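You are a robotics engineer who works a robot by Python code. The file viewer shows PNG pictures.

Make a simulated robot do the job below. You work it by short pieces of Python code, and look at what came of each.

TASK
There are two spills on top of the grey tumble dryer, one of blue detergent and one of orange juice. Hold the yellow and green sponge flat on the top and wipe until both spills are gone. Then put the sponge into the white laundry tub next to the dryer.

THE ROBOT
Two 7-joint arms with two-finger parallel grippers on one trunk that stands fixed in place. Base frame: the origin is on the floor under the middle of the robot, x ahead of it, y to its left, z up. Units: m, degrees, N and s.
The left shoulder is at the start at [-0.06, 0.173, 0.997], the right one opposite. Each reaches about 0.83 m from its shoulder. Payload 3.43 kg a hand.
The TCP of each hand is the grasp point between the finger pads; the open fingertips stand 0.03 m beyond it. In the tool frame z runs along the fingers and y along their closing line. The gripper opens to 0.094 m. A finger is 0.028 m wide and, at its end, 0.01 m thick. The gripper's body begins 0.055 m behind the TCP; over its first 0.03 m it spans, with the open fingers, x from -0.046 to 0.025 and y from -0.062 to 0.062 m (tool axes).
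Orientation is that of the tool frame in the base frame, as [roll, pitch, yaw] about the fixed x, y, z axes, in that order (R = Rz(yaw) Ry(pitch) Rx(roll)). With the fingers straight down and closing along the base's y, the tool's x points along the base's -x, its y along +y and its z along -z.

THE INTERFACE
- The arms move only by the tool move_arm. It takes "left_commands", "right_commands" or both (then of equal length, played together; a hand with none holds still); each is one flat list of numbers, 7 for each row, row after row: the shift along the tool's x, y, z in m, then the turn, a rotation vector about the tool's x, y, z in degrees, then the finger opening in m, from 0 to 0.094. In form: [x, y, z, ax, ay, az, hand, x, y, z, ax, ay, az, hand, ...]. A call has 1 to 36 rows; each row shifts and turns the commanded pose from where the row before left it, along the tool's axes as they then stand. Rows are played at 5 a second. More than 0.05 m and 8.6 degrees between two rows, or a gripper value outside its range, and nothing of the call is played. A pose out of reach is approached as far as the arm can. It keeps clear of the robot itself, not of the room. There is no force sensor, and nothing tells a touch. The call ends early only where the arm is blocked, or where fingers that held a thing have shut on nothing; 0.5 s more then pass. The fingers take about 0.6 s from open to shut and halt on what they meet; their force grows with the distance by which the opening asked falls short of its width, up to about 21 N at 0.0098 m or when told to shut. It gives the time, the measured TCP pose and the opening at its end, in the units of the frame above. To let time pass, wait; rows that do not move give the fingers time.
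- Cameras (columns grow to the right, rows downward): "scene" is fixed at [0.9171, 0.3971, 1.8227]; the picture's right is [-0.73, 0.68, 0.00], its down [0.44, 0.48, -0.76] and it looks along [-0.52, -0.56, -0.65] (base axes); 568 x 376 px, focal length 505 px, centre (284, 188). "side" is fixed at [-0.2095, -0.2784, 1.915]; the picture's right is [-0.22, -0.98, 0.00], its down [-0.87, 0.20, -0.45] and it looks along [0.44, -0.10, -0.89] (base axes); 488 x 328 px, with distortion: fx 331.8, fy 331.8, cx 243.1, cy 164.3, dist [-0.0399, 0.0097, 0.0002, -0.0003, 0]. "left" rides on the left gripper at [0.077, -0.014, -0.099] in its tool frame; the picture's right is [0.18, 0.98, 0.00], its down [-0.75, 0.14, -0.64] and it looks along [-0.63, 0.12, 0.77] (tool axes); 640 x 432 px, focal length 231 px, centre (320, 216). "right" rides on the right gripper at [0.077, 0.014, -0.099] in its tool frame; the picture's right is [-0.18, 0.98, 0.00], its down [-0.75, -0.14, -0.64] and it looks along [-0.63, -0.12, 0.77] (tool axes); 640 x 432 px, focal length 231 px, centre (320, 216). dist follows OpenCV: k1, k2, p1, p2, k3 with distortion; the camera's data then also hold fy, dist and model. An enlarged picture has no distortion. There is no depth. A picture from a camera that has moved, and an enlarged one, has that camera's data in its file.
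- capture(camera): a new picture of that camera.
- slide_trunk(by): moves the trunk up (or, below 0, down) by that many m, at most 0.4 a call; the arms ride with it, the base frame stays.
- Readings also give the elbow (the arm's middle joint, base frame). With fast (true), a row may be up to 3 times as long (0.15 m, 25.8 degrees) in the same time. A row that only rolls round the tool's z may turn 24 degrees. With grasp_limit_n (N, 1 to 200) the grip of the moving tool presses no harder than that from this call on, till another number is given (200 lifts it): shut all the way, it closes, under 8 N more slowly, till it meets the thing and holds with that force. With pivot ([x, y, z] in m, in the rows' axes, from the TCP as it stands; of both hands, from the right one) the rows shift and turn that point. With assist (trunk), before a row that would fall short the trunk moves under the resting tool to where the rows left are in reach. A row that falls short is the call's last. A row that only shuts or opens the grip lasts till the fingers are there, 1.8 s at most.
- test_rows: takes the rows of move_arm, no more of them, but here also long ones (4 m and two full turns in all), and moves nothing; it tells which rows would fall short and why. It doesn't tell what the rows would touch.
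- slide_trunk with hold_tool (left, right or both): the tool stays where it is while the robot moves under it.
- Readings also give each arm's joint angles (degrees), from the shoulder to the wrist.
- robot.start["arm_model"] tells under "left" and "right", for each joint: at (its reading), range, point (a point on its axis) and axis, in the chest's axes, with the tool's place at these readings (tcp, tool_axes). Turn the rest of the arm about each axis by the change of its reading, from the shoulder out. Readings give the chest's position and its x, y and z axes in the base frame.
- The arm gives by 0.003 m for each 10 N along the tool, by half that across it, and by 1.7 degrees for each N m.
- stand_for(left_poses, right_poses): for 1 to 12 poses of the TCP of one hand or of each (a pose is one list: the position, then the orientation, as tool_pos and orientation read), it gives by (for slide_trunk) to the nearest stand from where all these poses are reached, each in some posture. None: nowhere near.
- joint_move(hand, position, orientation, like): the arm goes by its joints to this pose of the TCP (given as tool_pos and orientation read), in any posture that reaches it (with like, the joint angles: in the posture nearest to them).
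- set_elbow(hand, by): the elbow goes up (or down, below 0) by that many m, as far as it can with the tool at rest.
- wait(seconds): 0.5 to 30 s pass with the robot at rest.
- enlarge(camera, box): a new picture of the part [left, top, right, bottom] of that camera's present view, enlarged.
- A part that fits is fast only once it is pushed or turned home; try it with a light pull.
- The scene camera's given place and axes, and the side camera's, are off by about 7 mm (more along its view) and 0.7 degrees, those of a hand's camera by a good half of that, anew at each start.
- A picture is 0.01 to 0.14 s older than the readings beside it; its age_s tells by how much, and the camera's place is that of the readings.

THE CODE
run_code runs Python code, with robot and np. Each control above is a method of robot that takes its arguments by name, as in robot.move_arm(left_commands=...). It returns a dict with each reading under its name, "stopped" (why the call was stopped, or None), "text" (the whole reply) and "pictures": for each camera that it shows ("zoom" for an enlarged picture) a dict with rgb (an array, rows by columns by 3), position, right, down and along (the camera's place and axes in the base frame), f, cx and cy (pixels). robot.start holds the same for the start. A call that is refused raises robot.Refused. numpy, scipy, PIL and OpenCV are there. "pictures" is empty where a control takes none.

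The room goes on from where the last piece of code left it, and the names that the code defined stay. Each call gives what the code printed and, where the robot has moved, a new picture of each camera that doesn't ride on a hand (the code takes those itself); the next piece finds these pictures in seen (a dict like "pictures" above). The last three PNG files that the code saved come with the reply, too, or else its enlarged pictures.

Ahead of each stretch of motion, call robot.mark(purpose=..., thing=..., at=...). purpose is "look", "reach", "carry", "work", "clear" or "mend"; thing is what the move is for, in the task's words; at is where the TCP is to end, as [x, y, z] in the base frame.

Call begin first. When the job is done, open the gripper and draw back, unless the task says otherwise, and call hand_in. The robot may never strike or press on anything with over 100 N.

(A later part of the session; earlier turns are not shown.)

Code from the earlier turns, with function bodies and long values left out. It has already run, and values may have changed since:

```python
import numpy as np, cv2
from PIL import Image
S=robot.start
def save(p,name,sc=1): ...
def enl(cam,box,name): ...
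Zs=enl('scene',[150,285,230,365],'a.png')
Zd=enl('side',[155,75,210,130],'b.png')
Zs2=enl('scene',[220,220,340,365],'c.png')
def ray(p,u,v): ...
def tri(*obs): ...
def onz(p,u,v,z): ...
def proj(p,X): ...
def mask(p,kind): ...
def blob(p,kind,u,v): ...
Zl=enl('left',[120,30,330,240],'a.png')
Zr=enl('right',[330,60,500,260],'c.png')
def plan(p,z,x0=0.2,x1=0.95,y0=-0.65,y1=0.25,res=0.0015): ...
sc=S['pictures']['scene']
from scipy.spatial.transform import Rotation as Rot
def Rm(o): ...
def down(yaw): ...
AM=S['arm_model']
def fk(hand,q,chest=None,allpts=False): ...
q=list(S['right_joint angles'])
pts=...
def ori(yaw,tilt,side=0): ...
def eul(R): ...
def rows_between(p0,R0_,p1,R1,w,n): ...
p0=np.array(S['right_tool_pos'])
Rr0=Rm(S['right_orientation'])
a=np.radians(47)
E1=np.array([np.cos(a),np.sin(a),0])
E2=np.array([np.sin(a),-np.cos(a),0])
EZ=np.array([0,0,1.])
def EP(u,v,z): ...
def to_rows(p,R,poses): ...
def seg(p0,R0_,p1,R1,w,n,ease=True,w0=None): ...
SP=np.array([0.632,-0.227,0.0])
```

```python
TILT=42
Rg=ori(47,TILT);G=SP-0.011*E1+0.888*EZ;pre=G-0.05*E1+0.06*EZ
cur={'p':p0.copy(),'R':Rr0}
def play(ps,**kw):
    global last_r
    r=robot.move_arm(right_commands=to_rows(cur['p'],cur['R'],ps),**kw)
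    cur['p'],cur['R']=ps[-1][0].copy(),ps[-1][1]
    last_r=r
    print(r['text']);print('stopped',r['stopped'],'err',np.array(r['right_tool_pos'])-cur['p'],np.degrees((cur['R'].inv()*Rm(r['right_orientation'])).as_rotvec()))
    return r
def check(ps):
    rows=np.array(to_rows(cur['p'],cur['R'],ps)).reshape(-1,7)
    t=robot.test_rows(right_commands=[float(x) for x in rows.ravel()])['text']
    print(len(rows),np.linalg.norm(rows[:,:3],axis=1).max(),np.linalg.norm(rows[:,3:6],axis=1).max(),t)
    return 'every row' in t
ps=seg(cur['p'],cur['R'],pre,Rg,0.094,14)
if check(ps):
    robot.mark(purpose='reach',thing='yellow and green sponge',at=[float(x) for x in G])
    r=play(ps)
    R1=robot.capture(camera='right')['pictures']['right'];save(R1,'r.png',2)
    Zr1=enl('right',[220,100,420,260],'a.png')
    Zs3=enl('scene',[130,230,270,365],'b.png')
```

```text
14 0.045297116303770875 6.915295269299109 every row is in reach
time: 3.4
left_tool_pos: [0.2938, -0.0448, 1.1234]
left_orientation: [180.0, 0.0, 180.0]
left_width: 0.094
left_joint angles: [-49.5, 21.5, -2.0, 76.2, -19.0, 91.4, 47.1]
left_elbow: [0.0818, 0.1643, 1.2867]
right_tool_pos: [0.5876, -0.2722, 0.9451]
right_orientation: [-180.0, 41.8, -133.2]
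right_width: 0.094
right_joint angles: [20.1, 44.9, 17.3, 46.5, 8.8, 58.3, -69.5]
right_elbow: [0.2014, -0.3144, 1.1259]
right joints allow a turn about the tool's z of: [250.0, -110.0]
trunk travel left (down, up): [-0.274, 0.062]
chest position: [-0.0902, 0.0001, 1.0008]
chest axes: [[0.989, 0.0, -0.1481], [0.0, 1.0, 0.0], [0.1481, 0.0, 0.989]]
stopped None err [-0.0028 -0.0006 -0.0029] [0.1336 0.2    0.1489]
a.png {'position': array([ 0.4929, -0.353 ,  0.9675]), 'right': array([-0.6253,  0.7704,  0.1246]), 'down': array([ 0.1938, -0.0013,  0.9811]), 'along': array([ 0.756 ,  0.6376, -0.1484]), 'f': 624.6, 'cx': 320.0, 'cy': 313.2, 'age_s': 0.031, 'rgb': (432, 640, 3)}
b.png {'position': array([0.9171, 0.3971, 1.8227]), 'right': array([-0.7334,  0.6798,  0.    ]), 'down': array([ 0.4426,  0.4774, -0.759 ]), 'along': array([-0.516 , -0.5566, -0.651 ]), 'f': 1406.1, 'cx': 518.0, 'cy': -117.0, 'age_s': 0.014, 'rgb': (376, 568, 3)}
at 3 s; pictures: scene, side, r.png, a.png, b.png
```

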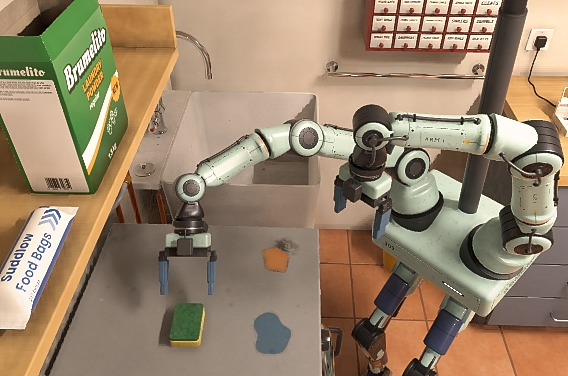

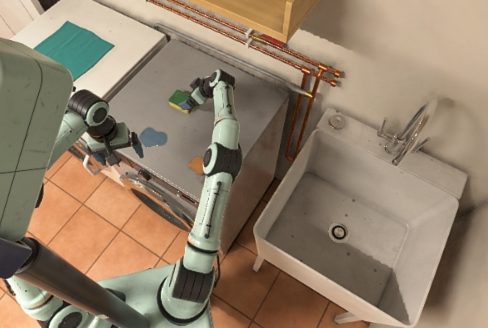

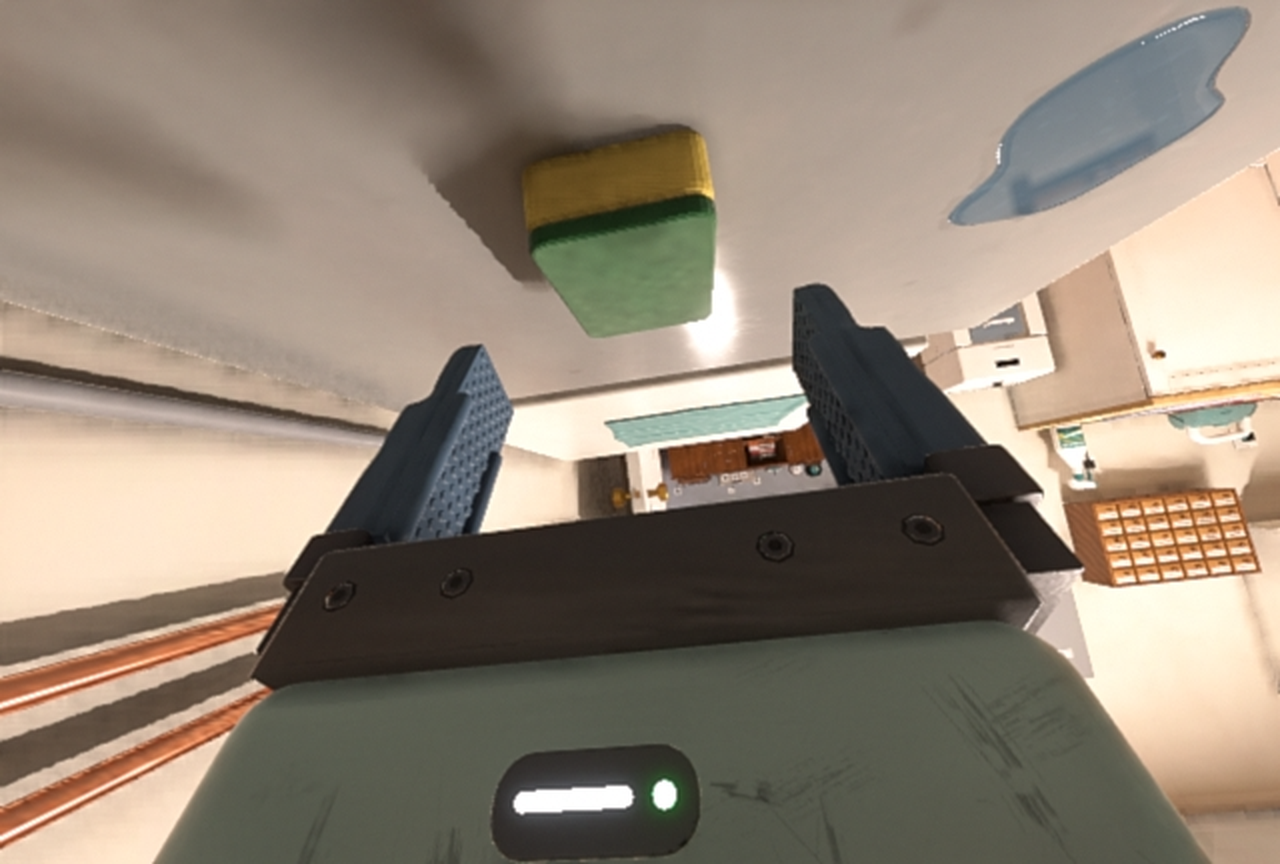

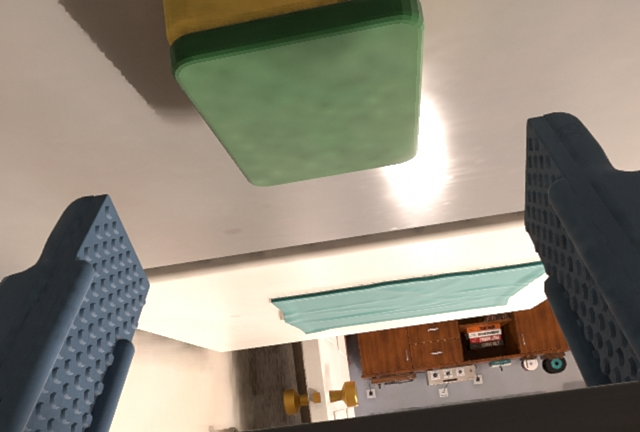

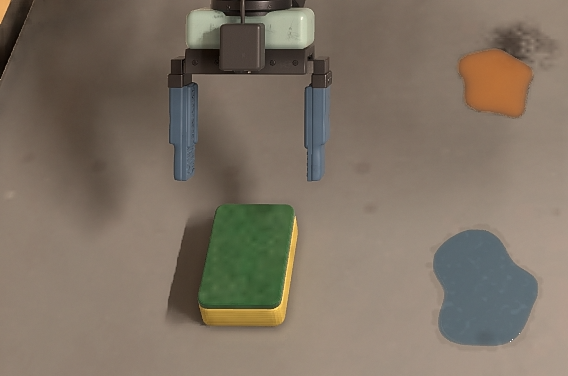

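```python
Zr2=enl('right',[240,50,380,180],'a.png')
def box_pts(c,yaw,L=0.0926,W=0.063,H=0.030):
    a=np.radians(yaw);e1=np.array([np.cos(a),np.sin(a),0]);e2=np.array([np.sin(a),-np.cos(a),0])
    return np.array([c+i*L/2*e1+j*W/2*e2-k*H*EZ for k in (0,1) for i,j in ((1,1),(-1,1),(-1,-1),(1,-1))])
def draw(p,P,name,sc=2):
    im=cv2.resize(p['rgb'],None,fx=sc,fy=sc,interpolation=cv2.INTER_CUBIC);uv=(proj(p,P)*sc).round().astype(int)
    for i in range(4):
        for a_,b_ in ((i,(i+1)%4),(4+i,4+(i+1)%4),(i,4+i)): cv2.line(im,tuple(map(int,uv[a_])),tuple(map(int,uv[b_])),(255,0,0),1)
    Image.fromarray(im).save(name)
draw(Zr2,box_pts(np.array([0.632,-0.227,0.880]),47),'a.png')
# fingertips seen from the scene camera against the readings
pt=np.array(last_r['right_tool_pos']);Rt=Rm(last_r['right_orientation'])
for y in (0.047,0.057,-0.047,-0.057):
    print(y,proj(Zs3,pt+Rt.apply([[0.01,y,0.03],[-0.01,y,0.03]])).ravel(),proj(Zr1,pt+Rt.apply([[0.01,y,0.03],[-0.01,y,0.03]])).ravel())
for a_,b_,c_ in [((184,254),(214,83),(254,188)),((218,85),(329,138),(170,66)),((351,87),(275,204),(423,19)),((325,257),(158,147),(416,160))]:
    print(tri((Zs,*a_),(Zd,*b_),(Zr1,*c_)),onz(Zr1,*c_,0.88))
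```

```text
a.png {'position': array([ 0.4929, -0.353 ,  0.9675]), 'right': array([-0.6253,  0.7704,  0.1246]), 'down': array([ 0.1938, -0.0013,  0.9811]), 'along': array([ 0.756 ,  0.6376, -0.1484]), 'f': 768.8, 'cx': 353.2, 'cy': 551.6, 'age_s': 0.031, 'rgb': (432, 640, 3)}
0.047 [309.6345 172.3917 305.7341 177.1121] [521.9295 144.2526 520.0884 220.9821]
0.057 [322.1465 172.4563 318.4727 177.1782] [568.605  136.3302 562.7868 214.322 ]
-0.047 [192.0754 171.7842 186.0465 176.4917] [118.4154 212.742  148.4227 278.9551]
-0.057 [179.5747 171.7196 173.3197 176.4257] [ 78.9094 219.4474 111.7888 284.6693]
(array([ 0.6873, -0.2145,  0.8807]), [0.0024, 0.0033, 0.0021]) [ 0.6842 -0.2171  0.88  ]
(array([ 0.6237, -0.282 ,  0.8812]), [0.002, 0.0039, 0.0025]) [ 0.621 -0.283  0.88 ]
(array([ 0.5778, -0.2386,  0.8815]), [0.003, 0.0045, 0.0023]) [ 0.5762 -0.2395  0.88  ]
(array([ 0.6414, -0.1706,  0.8805]), [0.0027, 0.0042, 0.0024]) [ 0.6378 -0.1741  0.88  ]
at 3 s; pictures: a.png
```

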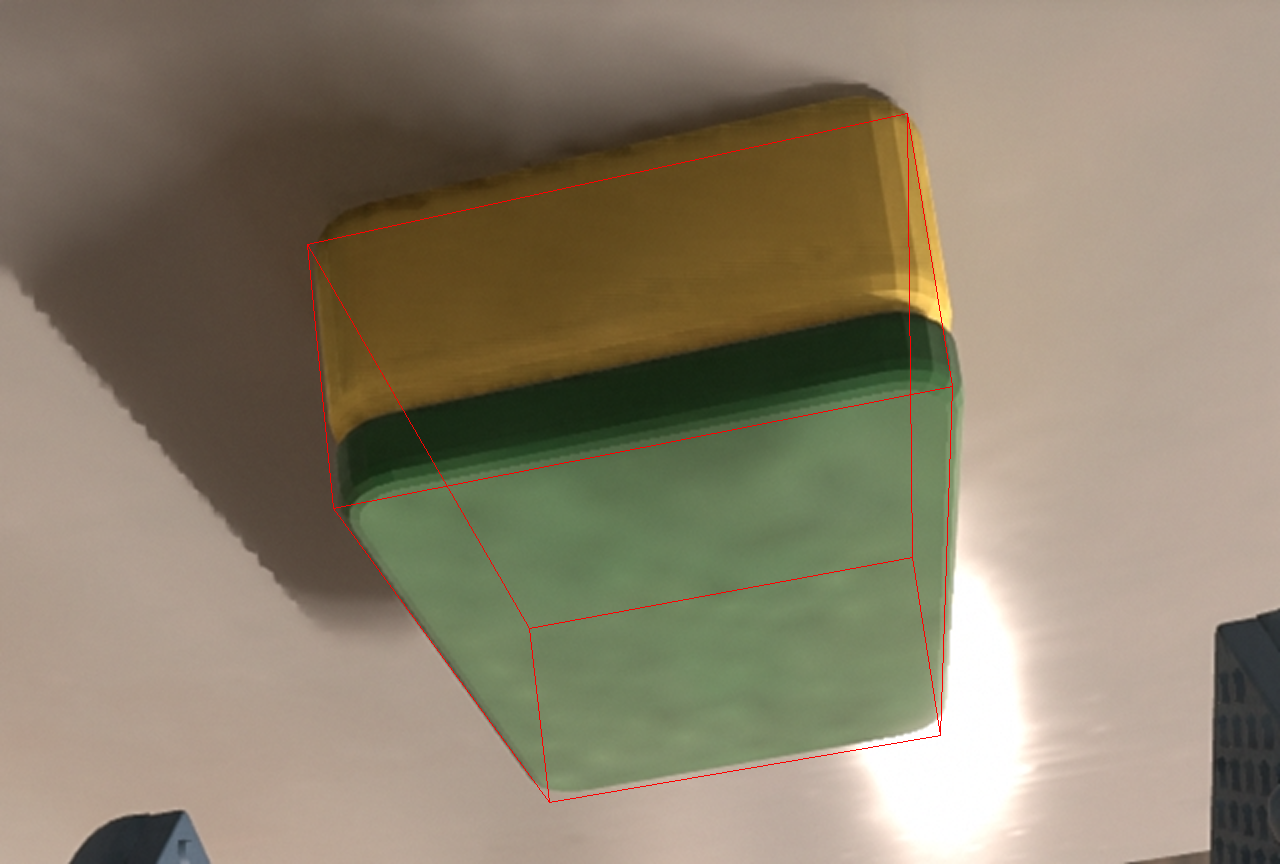

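```python
def sync(r=None):
    r=r or last_r
    cur['p']=np.array(r['right_tool_pos']);cur['R']=Rm(r['right_orientation'])
sync()
G=SP-0.011*E1+0.890*EZ
ps=seg(cur['p'],cur['R'],G,Rg,0.088,6,w0=0.094)
if check(ps):
    robot.mark(purpose='reach',thing='yellow and green sponge',at=[float(x) for x in G])
    r=play(ps)
    Zpre=enl('right',[200,90,440,280],'c.png')
    if r['stopped'] is None and np.linalg.norm(np.array(r['right_tool_pos'])-G)<0.003:
        r=play([(cur['p'],cur['R'],0.0)])
    Zg=enl('right',[200,90,440,280],'a.png')
    Zs3=enl('scene',[140,270,240,365],'b.png')
```

```text
6 0.01900324952639827 0.07071066016889307 every row is in reach
time: 5.1
left_tool_pos: [0.2937, -0.0448, 1.1234]
left_orientation: [180.0, 0.0, 180.0]
left_width: 0.094
left_joint angles: [-49.5, 21.5, -2.0, 76.2, -19.0, 91.4, 47.1]
left_elbow: [0.0818, 0.1643, 1.2867]
right_tool_pos: [0.627, -0.2354, 0.891]
right_orientation: [180.0, 41.8, -133.0]
right_width: 0.0902
right_joint angles: [14.2, 59.2, 15.5, 29.3, 6.5, 60.2, -67.5]
right_elbow: [0.2386, -0.2782, 1.0598]
right joints allow a turn about the tool's z of: [250.0, -110.0]
trunk travel left (down, up): [-0.274, 0.062]
chest position: [-0.0902, 0.0001, 1.0007]
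chest axes: [[0.989, 0.0, -0.148], [0.0, 1.0, 0.0], [0.148, 0.0, 0.989]]
stopped None err [ 0.0025 -0.0004  0.001 ] [-0.   0.2 -0. ]
c.png {'position': array([ 0.5322, -0.3164,  0.9126]), 'right': array([-0.6247,  0.7711,  0.1226]), 'down': array([ 0.1921, -0.0005,  0.9814]), 'along': array([ 0.7569,  0.6366, -0.1478]), 'f': 526.0, 'cx': 320.0, 'cy': 286.5, 'age_s': 0.037, 'rgb': (432, 640, 3)}
time: 7.2
left_tool_pos: [0.2924, -0.0429, 1.1238]
left_orientation: [180.0, 0.0, 180.0]
left_width: 0.094
left_joint angles: [-49.5, 21.5, -2.0, 76.2, -19.0, 91.4, 47.1]
left_elbow: [0.0818, 0.1643, 1.2867]
right_tool_pos: [0.6284, -0.2352, 0.8958]
right_orientation: [-179.8, 42.7, -132.8]
right_width: 0.0208
right_joint angles: [14.5, 58.9, 16.0, 29.7, 6.9, 59.9, -68.0]
right_elbow: [0.2394, -0.2791, 1.0601]
right joints allow a turn about the tool's z of: [250.0, -110.0]
trunk travel left (down, up): [-0.274, 0.062]
chest position: [-0.0907, 0.0003, 1.0007]
chest axes: [[0.9891, 0.0, -0.1475], [0.0, 1.0, -0.0002], [0.1475, 0.0002, 0.9891]]
stopped None err [ 0.0039 -0.0002  0.0058] [ 0.0653 -0.7003 -0.1466]
a.png {'position': array([ 0.5333, -0.3164,  0.9141]), 'right': array([-0.6281,  0.7686,  0.1215]), 'down': array([ 0.1823, -0.0065,  0.9833]), 'along': array([ 0.7566,  0.6397, -0.136 ]), 'f': 526.0, 'cx': 320.0, 'cy': 286.5, 'age_s': 0.033, 'rgb': (432, 640, 3)}
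b.png {'position': array([0.9171, 0.3971, 1.8227]), 'right': array([-0.7334,  0.6798,  0.    ]), 'down': array([ 0.4426,  0.4774, -0.759 ]), 'along': array([-0.516 , -0.5566, -0.651 ]), 'f': 1998.1, 'cx': 656.0, 'cy': -324.5, 'age_s': 0.017, 'rgb': (376, 568, 3)}
at 7 s; pictures: scene, side, c.png, a.png, b.png
```

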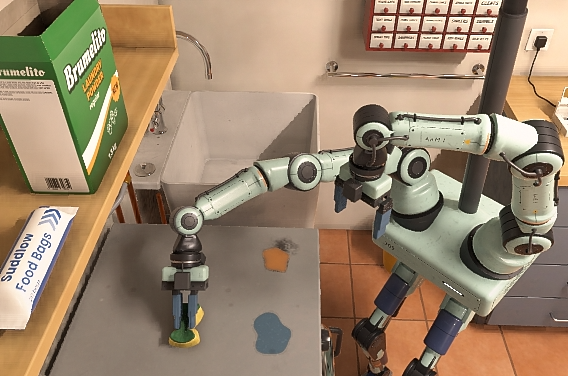

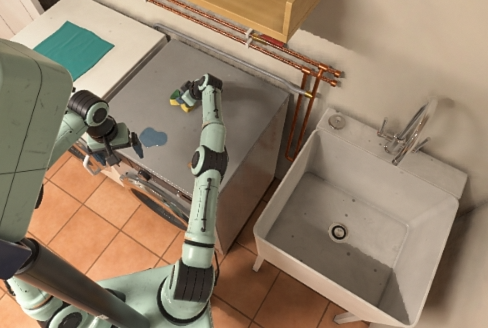

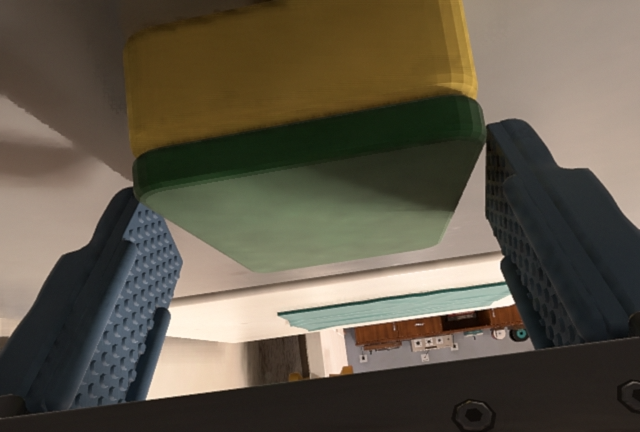

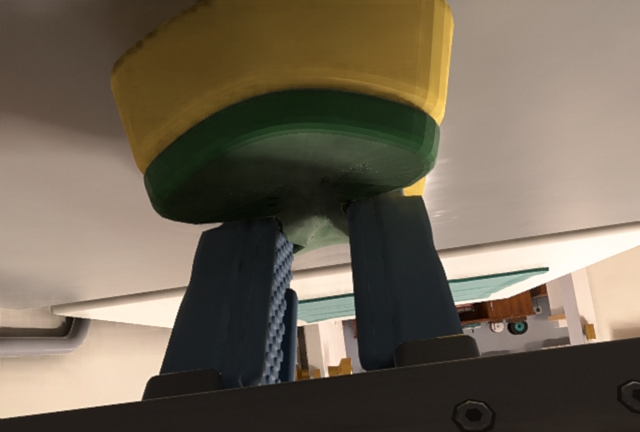

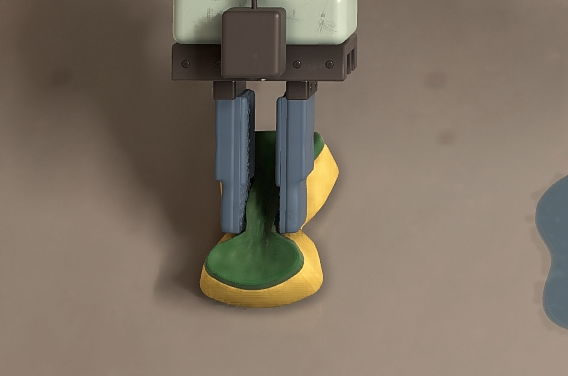

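```python
robot.mark(purpose='mend',thing='yellow and green sponge',at=[float(x) for x in G])
r=play([(cur['p'],cur['R'],0.047)])
Zg=enl('right',[200,60,440,250],'a.png')
Zs3=enl('scene',[140,270,240,365],'b.png')
Zd3=enl('side',[155,70,215,130],'c.png')
```

```text
time: 7.8
left_tool_pos: [0.2927, -0.043, 1.1238]
left_orientation: [180.0, 0.0, 180.0]
left_width: 0.094
left_joint angles: [-49.5, 21.5, -2.0, 76.2, -19.0, 91.4, 47.1]
left_elbow: [0.0818, 0.1643, 1.2867]
right_tool_pos: [0.6277, -0.2346, 0.8927]
right_orientation: [-179.8, 42.2, -132.7]
right_width: 0.0489
right_joint angles: [14.4, 58.9, 15.8, 30.0, 6.7, 59.7, -67.9]
right_elbow: [0.2365, -0.2807, 1.0606]
right joints allow a turn about the tool's z of: [250.0, -110.0]
trunk travel left (down, up): [-0.274, 0.062]
chest position: [-0.0905, 0.0002, 1.0007]
chest axes: [[0.989, 0.0, -0.1478], [0.0, 1.0, -0.0001], [0.1478, 0.0001, 0.989]]
stopped None err [0.0032 0.0004 0.0027] [-0.0011 -0.2004 -0.2222]
a.png {'position': array([ 0.5319, -0.317 ,  0.9133]), 'right': array([-0.6274,  0.7691,  0.1215]), 'down': array([ 0.1876, -0.002 ,  0.9822]), 'along': array([ 0.7557,  0.6391, -0.143 ]), 'f': 526.0, 'cx': 320.0, 'cy': 354.7, 'age_s': 0.015, 'rgb': (432, 640, 3)}
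b.png {'position': array([0.9171, 0.3971, 1.8227]), 'right': array([-0.7334,  0.6798,  0.    ]), 'down': array([ 0.4426,  0.4774, -0.759 ]), 'along': array([-0.516 , -0.5566, -0.651 ]), 'f': 1998.1, 'cx': 656.0, 'cy': -324.5, 'age_s': 0.032, 'rgb': (376, 568, 3)}
c.png {'position': array([-0.2095, -0.2784,  1.915 ]), 'right': array([-0.2211, -0.9753,  0.    ]), 'down': array([-0.8687,  0.1969, -0.4546]), 'along': array([ 0.4434, -0.1005, -0.8907]), 'f': 1794.2, 'cx': 559.4, 'cy': 512.8, 'age_s': 0.04, 'rgb': (327, 488, 3)}
at 8 s; pictures: scene, side, a.png, b.png, c.png
```

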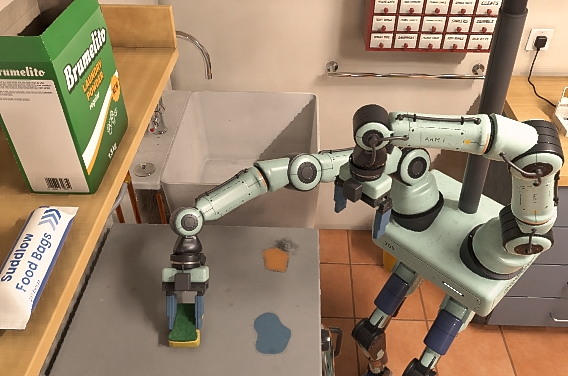

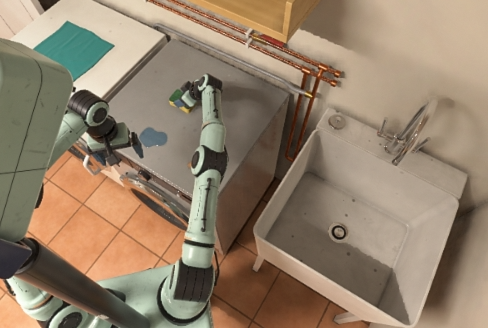

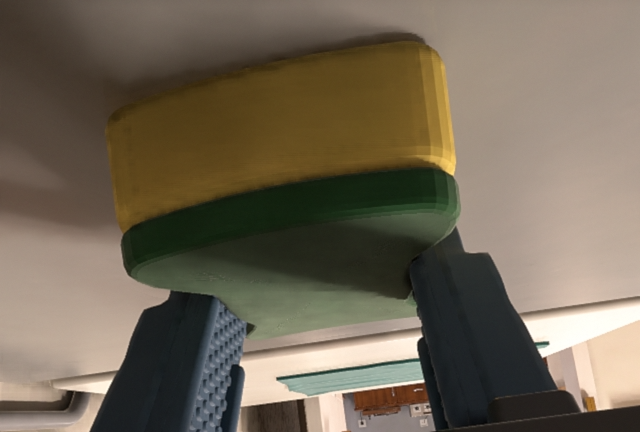

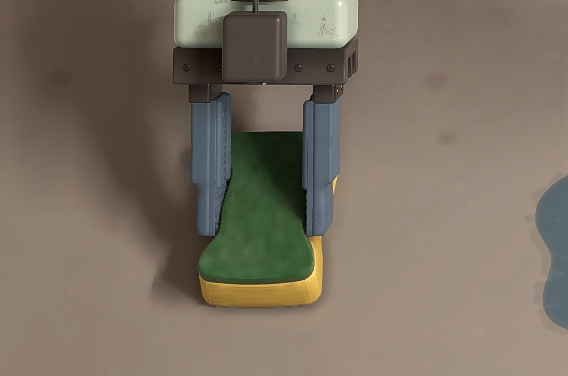

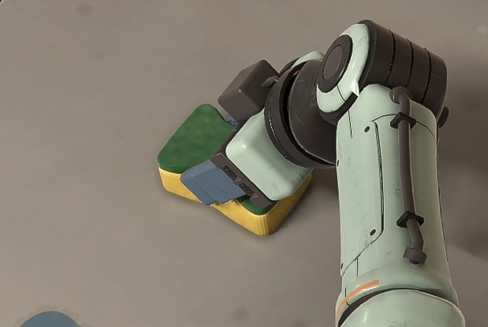

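```python
from scipy.interpolate import CubicSpline, PchipInterpolator
W=0.047
def spline(pts,R,w,n,R1=None):
    pts=np.array(pts);d=np.r_[0,np.cumsum(np.linalg.norm(np.diff(pts,axis=0),axis=1))]
    f=PchipInterpolator(d/d[-1],pts);o=[]
    rv=(R.inv()*(R1 if R1 is not None else R)).as_rotvec()
    for i in range(1,n+1):
        s=0.5-0.5*np.cos(np.pi*i/n);o.append((f(s),R*Rot.from_rotvec(rv*s),w))
    return o
def TC(u,v,z): return EP(u-0.010,v,z)   # TCP for a sponge centre
sync()
A=TC(0.185,0.452,0.890)
d=A-cur['p'];d[2]=0
ps=spline([cur['p'],cur['p']+0.1*d+0.017*EZ,cur['p']+0.5*d+0.023*EZ,A-0.08*d+0.017*EZ,A],cur['R'],W,10,Rg)
if check(ps):
    robot.mark(purpose='carry',thing='yellow and green sponge',at=[float(x) for x in A])
    r=play(ps)
    Zg=enl('right',[200,60,440,250],'a.png')
    Zs3=enl('scene',[210,240,330,365],'b.png')
    Zl3=enl('left',[130,60,330,240],'c.png')
```

```text
10 0.032658738383947665 0.04623615664250002 every row is in reach
time: 10.3
left_tool_pos: [0.2929, -0.043, 1.1238]
left_orientation: [180.0, 0.0, 180.0]
left_width: 0.094
left_joint angles: [-49.5, 21.5, -2.0, 76.2, -19.0, 91.4, 47.1]
left_elbow: [0.0818, 0.1643, 1.2867]
right_tool_pos: [0.4509, -0.1808, 0.893]
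right_orientation: [179.9, 42.0, -133.2]
right_width: 0.0491
right_joint angles: [31.7, 23.3, 28.5, 105.2, 19.3, 22.3, -80.0]
right_elbow: [0.1178, -0.3307, 1.2169]
right joints allow a turn about the tool's z of: [280.0, -160.0]
trunk travel left (down, up): [-0.274, 0.062]
chest position: [-0.0903, 0.0001, 1.0008]
chest axes: [[0.989, 0.0, -0.148], [0.0, 1.0, 0.0], [0.148, 0.0, 0.989]]
stopped None err [ 0.001  -0.0005  0.003 ] [ 0.0338 -0.0001  0.1486]
a.png {'position': array([ 0.3551, -0.2628,  0.9144]), 'right': array([-0.6235,  0.7719,  0.1241]), 'down': array([ 0.1933, -0.0016,  0.9811]), 'along': array([ 0.7576,  0.6357, -0.1482]), 'f': 526.0, 'cx': 320.0, 'cy': 354.7, 'age_s': 0.017, 'rgb': (432, 640, 3)}
b.png {'position': array([0.9171, 0.3971, 1.8227]), 'right': array([-0.7334,  0.6798,  0.    ]), 'down': array([ 0.4426,  0.4774, -0.759 ]), 'along': array([-0.516 , -0.5566, -0.651 ]), 'f': 1518.6, 'cx': 326.1, 'cy': -156.4, 'age_s': 0.02, 'rgb': (376, 568, 3)}
c.png {'position': array([ 0.217 , -0.0579,  1.2236]), 'right': array([-0.184 ,  0.9829, -0.0012]), 'down': array([0.7531, 0.1418, 0.6424]), 'along': array([ 0.6316,  0.1174, -0.7663]), 'f': 555.2, 'cx': 536.0, 'cy': 374.4, 'age_s': 0.029, 'rgb': (432, 640, 3)}
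at 11 s; pictures: scene, side, a.png, b.png, c.png
```

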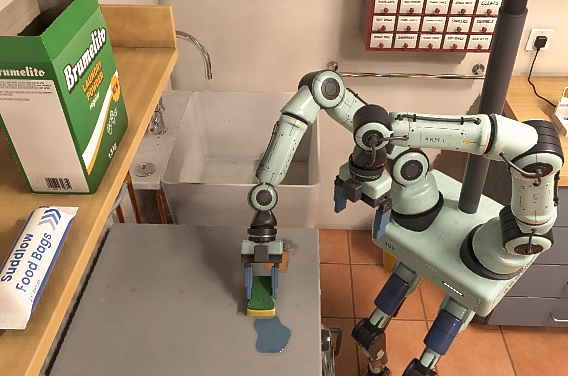

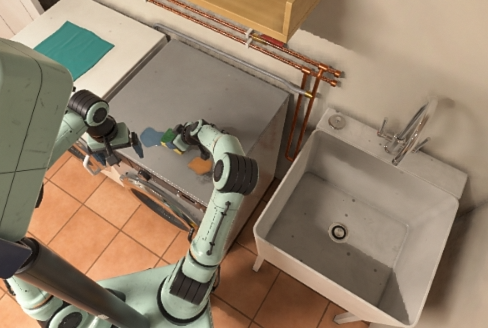

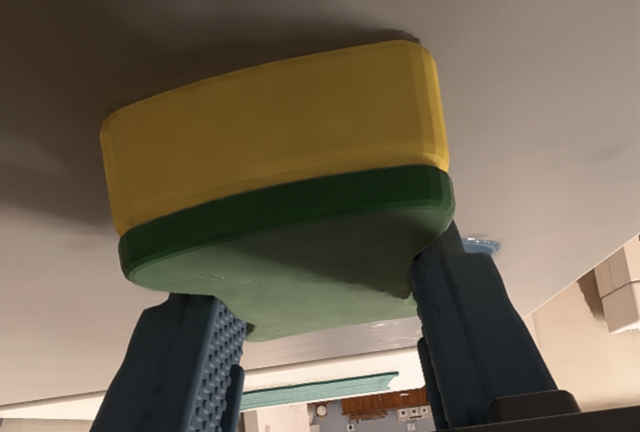

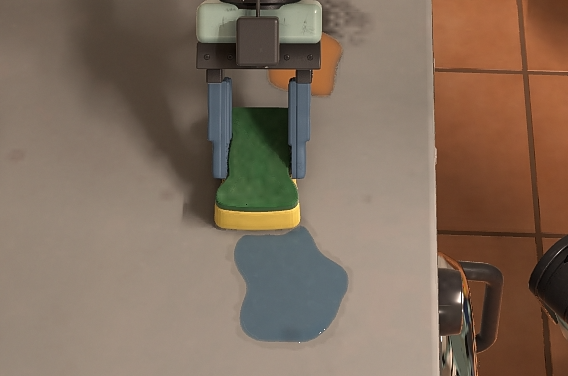

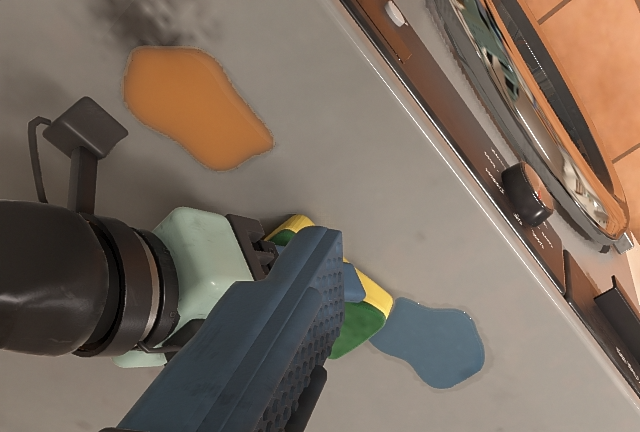

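```python
def poly(pts,R,w,step=0.018):
    pts=np.array(pts);d=np.r_[0,np.cumsum(np.linalg.norm(np.diff(pts,axis=0),axis=1))]
    f=PchipInterpolator(d,pts);n=int(np.ceil(d[-1]/step))
    return [(f(d[-1]*i/n),R,w) for i in range(1,n+1)]
ZW=0.8875
pts=[cur['p'],TC(0.20,0.452,ZW),TC(0.30,0.452,ZW),TC(0.322,0.432,ZW),TC(0.30,0.411,ZW),TC(0.175,0.411,ZW)]
ps=poly(pts,Rg,W,0.016)
if check(ps):
    robot.mark(purpose='work',thing='blue detergent spill',at=[float(x) for x in pts[-1]])
    r=play(ps)
    Zg=enl('right',[200,60,440,250],'a.png')
    Zs3=enl('scene',[210,240,330,376],'b.png')
    Zl3=enl('left',[130,60,350,260],'c.png')
```

```text
19 0.02059726495508325 6.604917853590159e-15 every row is in reach
time: 15.0
left_tool_pos: [0.2929, -0.0427, 1.1238]
left_orientation: [-179.9, 0.0, 180.0]
left_width: 0.094
left_joint angles: [-49.5, 21.5, -2.0, 76.2, -19.0, 91.4, 47.1]
left_elbow: [0.0818, 0.1643, 1.2867]
right_tool_pos: [0.412, -0.1571, 0.888]
right_orientation: [179.8, 42.2, -133.1]
right_width: 0.0496
right_joint angles: [39.7, 20.7, 38.8, 115.8, 17.8, 15.1, -78.4]
right_elbow: [0.0953, -0.3407, 1.2245]
right joints allow a turn about the tool's z of: [290.0, -170.0]
trunk travel left (down, up): [-0.274, 0.062]
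chest position: [-0.0903, 0.0005, 1.0008]
chest axes: [[0.989, -0.0001, -0.1479], [0.0, 1.0, -0.0004], [0.1479, 0.0004, 0.989]]
stopped None err [-0.0011  0.0025  0.0005] [-0.133  -0.2001  0.0738]
a.png {'position': array([ 0.3162, -0.2378,  0.9104]), 'right': array([-0.6255,  0.7702,  0.1247]), 'down': array([ 0.1917, -0.0032,  0.9814]), 'along': array([ 0.7563,  0.6378, -0.1457]), 'f': 526.0, 'cx': 320.0, 'cy': 354.7, 'age_s': 0.024, 'rgb': (432, 640, 3)}
b.png {'position': array([0.9171, 0.3971, 1.8227]), 'right': array([-0.7334,  0.6798,  0.    ]), 'down': array([ 0.4426,  0.4774, -0.759 ]), 'along': array([-0.516 , -0.5566, -0.651 ]), 'f': 1395.7, 'cx': 322.7, 'cy': -143.8, 'age_s': 0.037, 'rgb': (376, 568, 3)}
c.png {'position': array([ 0.217 , -0.0576,  1.2236]), 'right': array([-0.184 ,  0.9829, -0.0014]), 'down': array([0.753 , 0.142 , 0.6425]), 'along': array([ 0.6317,  0.1172, -0.7663]), 'f': 499.7, 'cx': 492.8, 'cy': 337.0, 'age_s': 0.017, 'rgb': (432, 640, 3)}
at 15 s; pictures: scene, side, a.png, b.png, c.png
```

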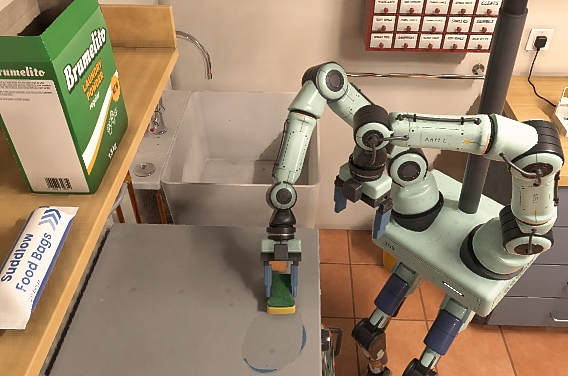

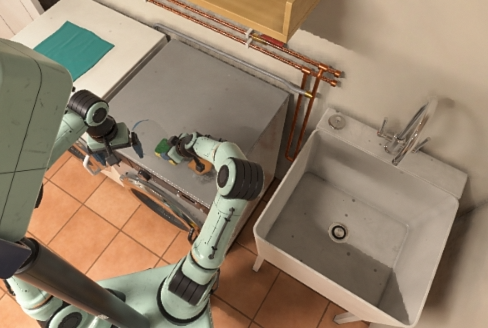

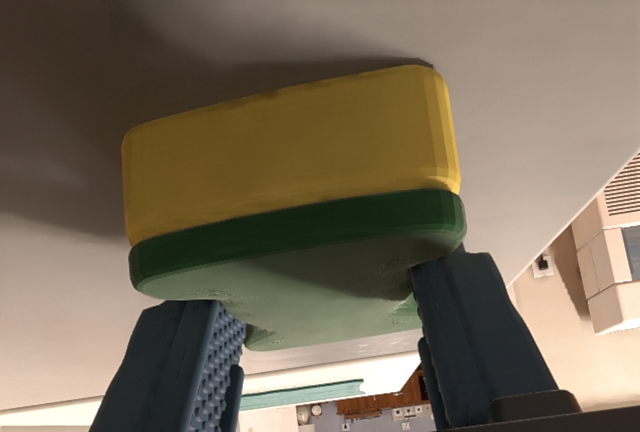

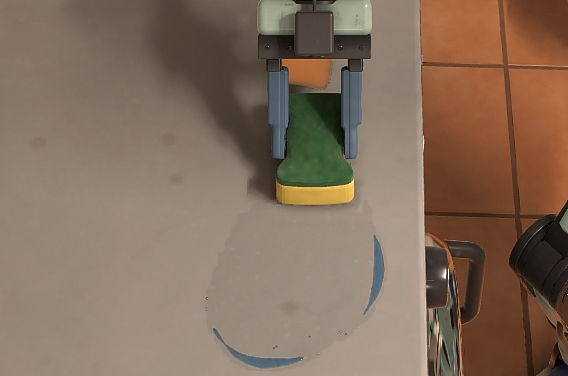

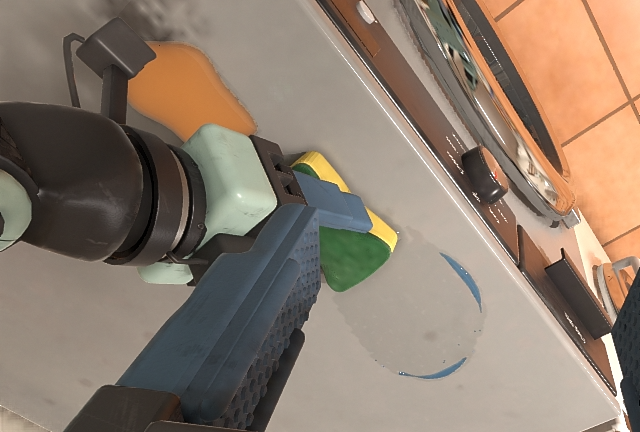

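```python
def planE(p,z=0.85,u0=-0.08,u1=0.48,v0=0.28,v1=0.60,res=0.0007,grid=True):
    us=np.arange(u0,u1,res);vs=np.arange(v1,v0,-res)
    U,V=np.meshgrid(us,vs,indexing='ij')
    P=(U[...,None]*E1+V[...,None]*E2+z*EZ).reshape(-1,3)
    uv=proj(p,P).reshape(*U.shape,2).astype(np.float32)
    im=cv2.remap(p['rgb'],uv[...,0],uv[...,1],cv2.INTER_CUBIC)
    if grid:
        for u in np.arange(np.ceil(u0/0.05)*0.05,u1,0.05):
            y=int((u-u0)/res);cv2.putText(im,'%.2f'%u,(2,y+4),0,0.4,(255,255,0),1)
            for v in np.arange(np.ceil(v0/0.05)*0.05,v1,0.05):
                x=int((v1-v)/res);cv2.drawMarker(im,(x,y),(255,255,0),0,5,1)
                cv2.putText(im,'%.2f'%v,(x-14,12),0,0.4,(255,255,0),1)
    return im
Zd3=enl('side',[105,100,235,190],'c.png')
Image.fromarray(np.hstack([planE(p) for p in (Zs3,Zl3,Zd3)])).save('p.png')
Image.fromarray(np.hstack([planE(p) for p in (Zs2,Zl,Zr)])).save('q.png')
print(np.array(last_r['right_tool_pos'])@E1,np.array(last_r['right_tool_pos'])@E2)
```

```text
c.png {'position': array([-0.2095, -0.2784,  1.915 ]), 'right': array([-0.2211, -0.9753,  0.    ]), 'down': array([-0.8687,  0.1969, -0.4546]), 'along': array([ 0.4434, -0.1005, -0.8907]), 'f': 1198.3, 'cx': 509.9, 'cy': 234.0, 'age_s': 0.031, 'rgb': (327, 488, 3)}
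0.1660876578213777 0.4084596674329167
at 16 s; pictures: c.png, p.png, q.png
```

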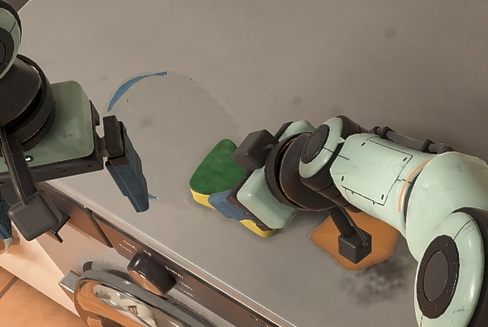

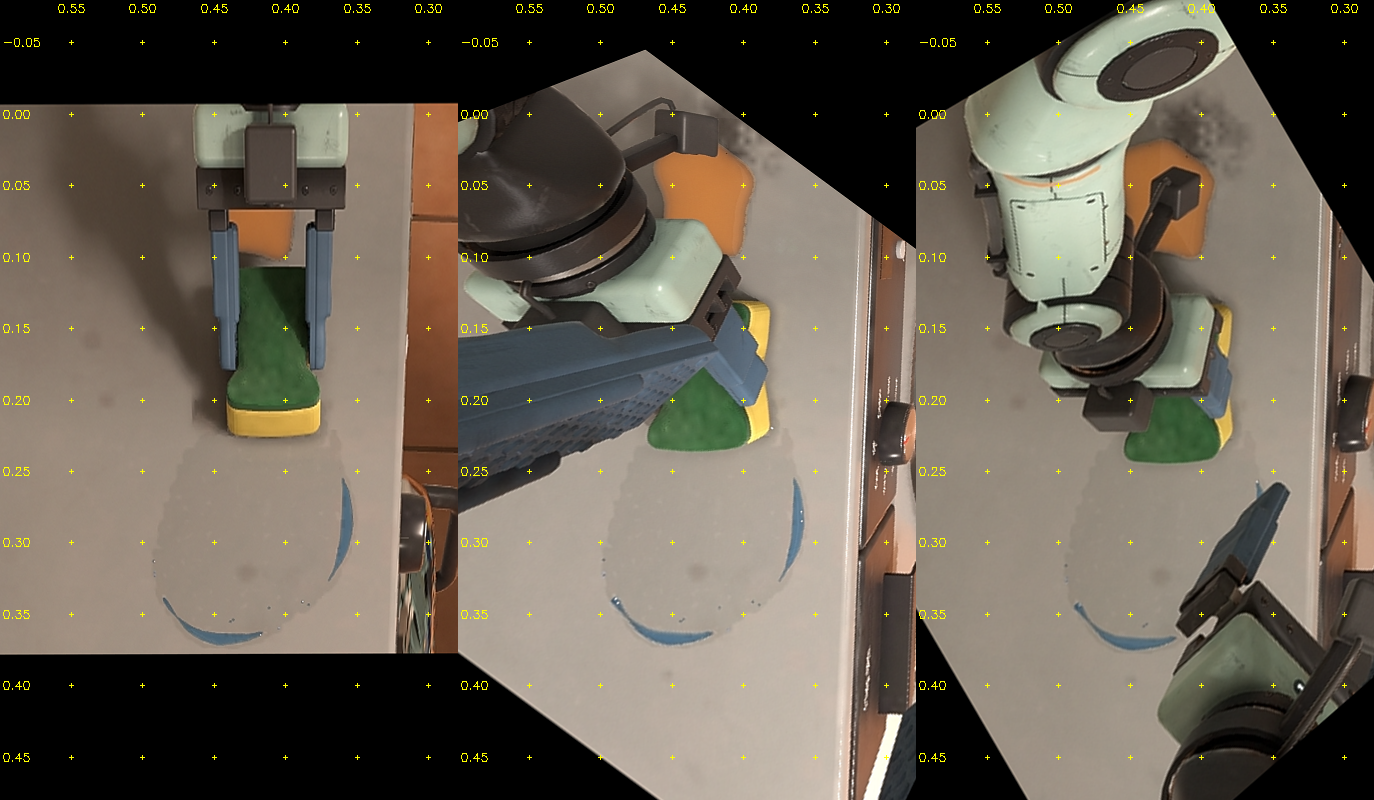

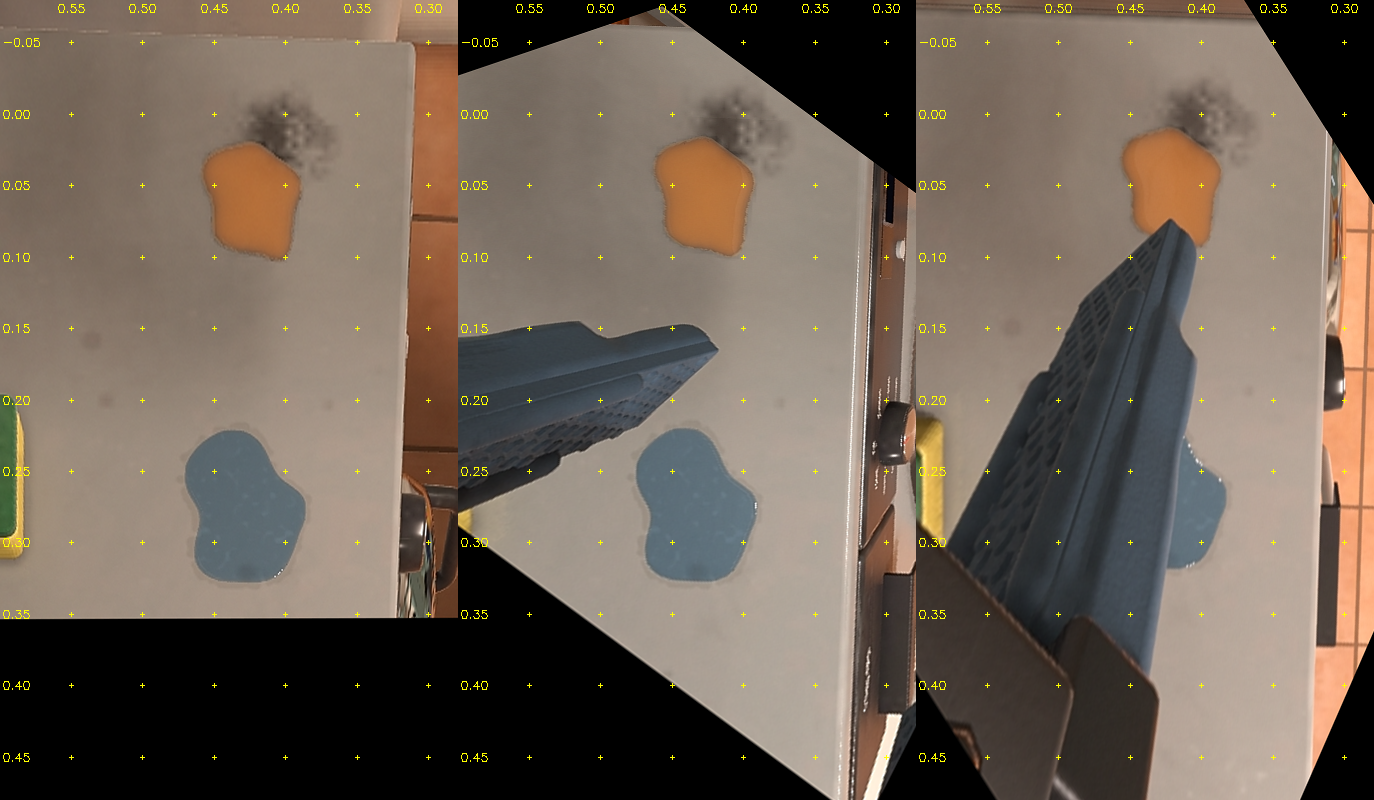

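```python
def wipe_path(wp,step=0.012,w=None):
    # wp: sponge centre u, v, TCP z, yaw; starts from the present aim
    def yaw_of(R): return (R.as_euler('xyz',degrees=True)[2]+180+180)%360-180
    y0=yaw_of(cur['R']);c0=cur['p']+0.010*np.array([np.cos(np.radians(y0)),np.sin(np.radians(y0)),0])
    wp=np.array([[c0@E1,c0@E2,c0[2],y0]]+list(wp))
    d=np.r_[0,np.cumsum(np.linalg.norm(np.diff(wp[:,:3],axis=0),axis=1))]
    f=PchipInterpolator(d,wp);n=int(np.ceil(d[-1]/step));o=[]
    for i in range(1,n+1):
        u,v,z,y=f(d[-1]*i/n)
        o.append((EP(u,v,z)-0.010*np.array([np.cos(np.radians(y)),np.sin(np.radians(y)),0]),ori(y,TILT),w or W))
    return o
ps=wipe_path([[0.195,0.372,ZW,54],[0.235,0.359,ZW,56],[0.30,0.360,ZW,56],[0.350,0.385,ZW,53],[0.368,0.43,ZW,49],[0.355,0.472,ZW,47],[0.31,0.485,ZW,47],[0.25,0.472,ZW,47],[0.19,0.45,ZW,47]],0.0135)
if check(ps) and len(ps)<=36:
    robot.mark(purpose='work',thing='blue detergent spill',at=[float(x) for x in ps[-1][0]])
    r=play(ps)
    Zg=enl('right',[200,60,440,250],'a.png')
    Zs3=enl('scene',[200,240,330,376],'b.png')
    Zl3=robot.enlarge(camera='left',box=[130,60,370,280])['pictures']['zoom']
    Zd3=robot.enlarge(camera='side',box=[105,90,235,190])['pictures']['zoom']
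    Image.fromarray(np.hstack([planE(p) for p in (Zs3,Zl3,Zd3)])).save('p.png')
```

```text
35 0.01540059429029684 2.7693647748280834 every row is in reach
time: 23.0
left_tool_pos: [0.2934, -0.0431, 1.1232]
left_orientation: [180.0, 0.0, 180.0]
left_width: 0.094
left_joint angles: [-49.5, 21.5, -2.0, 76.2, -19.0, 91.4, 47.1]
left_elbow: [0.0803, 0.1646, 1.2858]
right_tool_pos: [0.453, -0.1742, 0.8899]
right_orientation: [-179.9, 42.3, -133.0]
right_width: 0.0494
right_joint angles: [31.9, 24.3, 29.7, 105.2, 17.7, 21.1, -78.6]
right_elbow: [0.1201, -0.3337, 1.2099]
right joints allow a turn about the tool's z of: [290.0, -160.0]
trunk travel left (down, up): [-0.274, 0.062]
chest position: [-0.0902, 0.0003, 1.0008]
chest axes: [[0.989, 0.0, -0.148], [0.0, 1.0, -0.0002], [0.148, 0.0002, 0.989]]
stopped None err [0.0011 0.0011 0.0024] [ 0.1    -0.3     0.0003]
a.png {'position': array([ 0.3571, -0.2556,  0.9102]), 'right': array([-0.6268,  0.7691,  0.1248]), 'down': array([ 0.1895, -0.0048,  0.9819]), 'along': array([ 0.7558,  0.6392, -0.1427]), 'f': 526.0, 'cx': 320.0, 'cy': 354.7, 'age_s': 0.018, 'rgb': (432, 640, 3)}
b.png {'position': array([0.9171, 0.3971, 1.8227]), 'right': array([-0.7334,  0.6798,  0.    ]), 'down': array([ 0.4426,  0.4774, -0.759 ]), 'along': array([-0.516 , -0.5566, -0.651 ]), 'f': 1395.7, 'cx': 336.5, 'cy': -143.8, 'age_s': 0.035, 'rgb': (376, 568, 3)}
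at 23 s; pictures: scene, side, a.png, b.png, p.png
```

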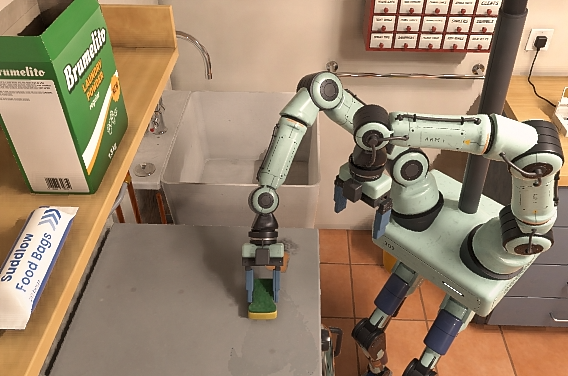

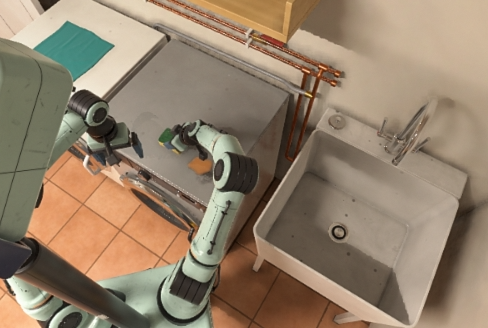

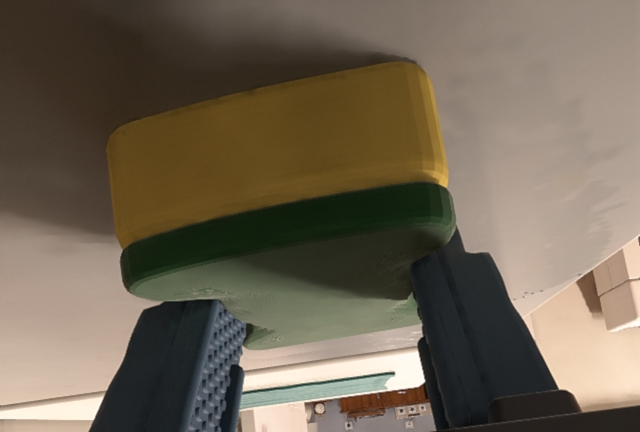

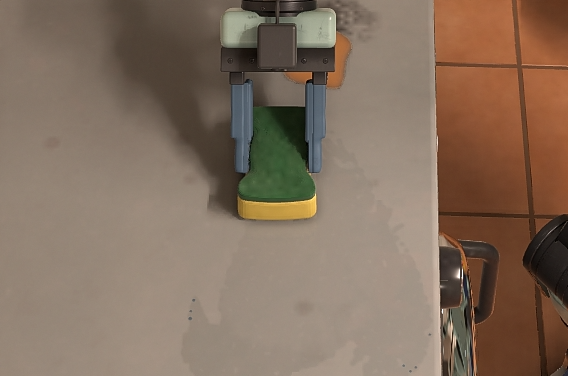

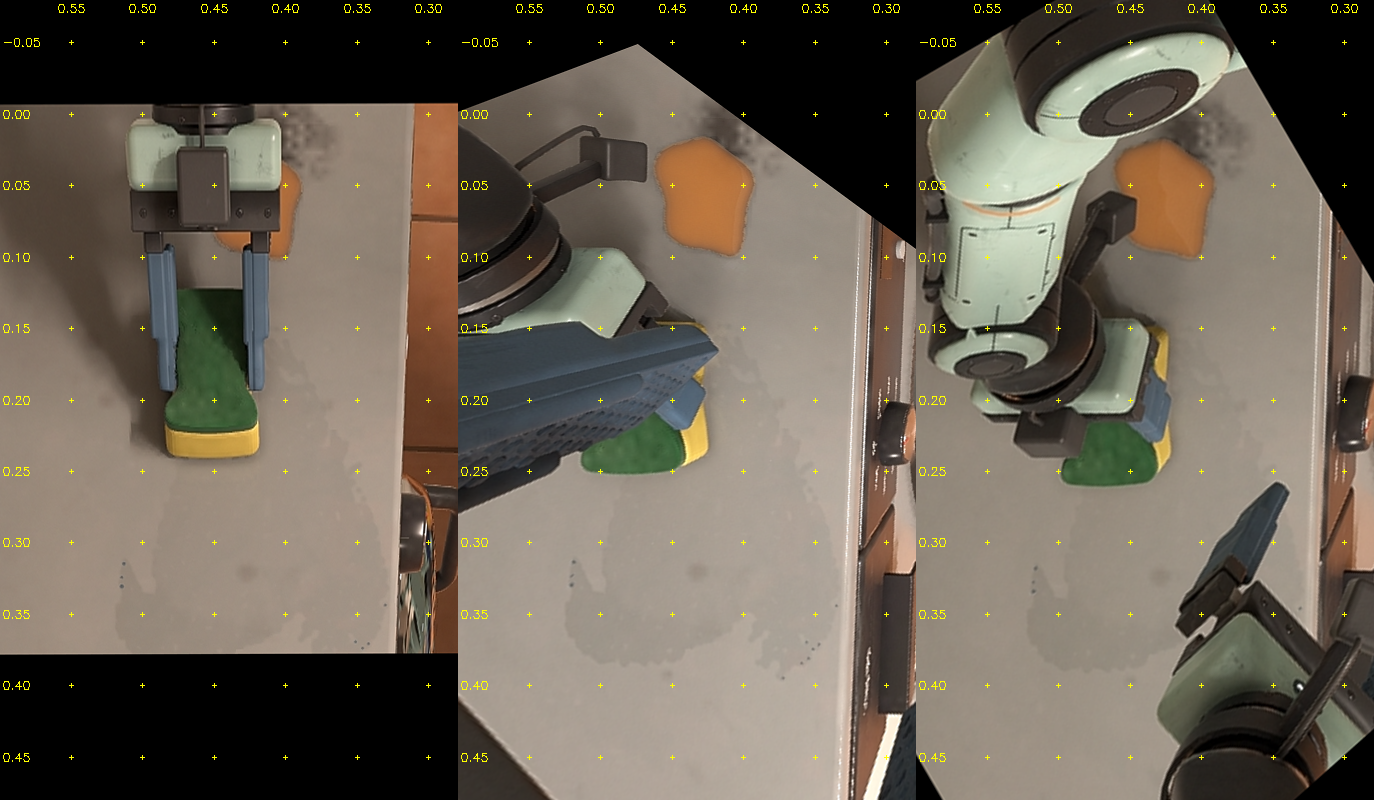

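```python
Lc=robot.capture(camera='left')['pictures']['left']
def boxof(p,u0,u1,v0,v1):
    uv=proj(p,np.array([EP(u,v,0.85) for u in (u0,u1) for v in (v0,v1)]))
    H,Wd=p['rgb'].shape[:2]
    return [int(max(0,uv[:,0].min())),int(max(0,uv[:,1].min())),int(min(Wd,uv[:,0].max()+1)),int(min(H,uv[:,1].max()+1))]
Za=enl('left',boxof(Lc,0.27,0.43,0.33,0.53),'a.png');save(Za,'a.png',2)
Zb=enl('scene',boxof(sc,0.23,0.38,0.31,0.54),'b.png');save(Zb,'b.png',2)
```

```text
a.png {'position': array([ 0.2171, -0.0577,  1.2236]), 'right': array([-0.184 ,  0.9829, -0.0014]), 'down': array([0.7532, 0.142 , 0.6423]), 'along': array([ 0.6315,  0.1172, -0.7664]), 'f': 1123.0, 'cx': 414.7, 'cy': 213.6, 'age_s': 0.045, 'rgb': (432, 640, 3)}
b.png {'position': array([0.9171, 0.3971, 1.8227]), 'right': array([-0.7334,  0.6798,  0.    ]), 'down': array([ 0.4426,  0.4774, -0.759 ]), 'along': array([-0.516 , -0.5566, -0.651 ]), 'f': 2537.6, 'cx': 341.8, 'cy': -569.0, 'age_s': 0.035, 'rgb': (376, 568, 3)}
at 23 s; pictures: a.png, b.png
```

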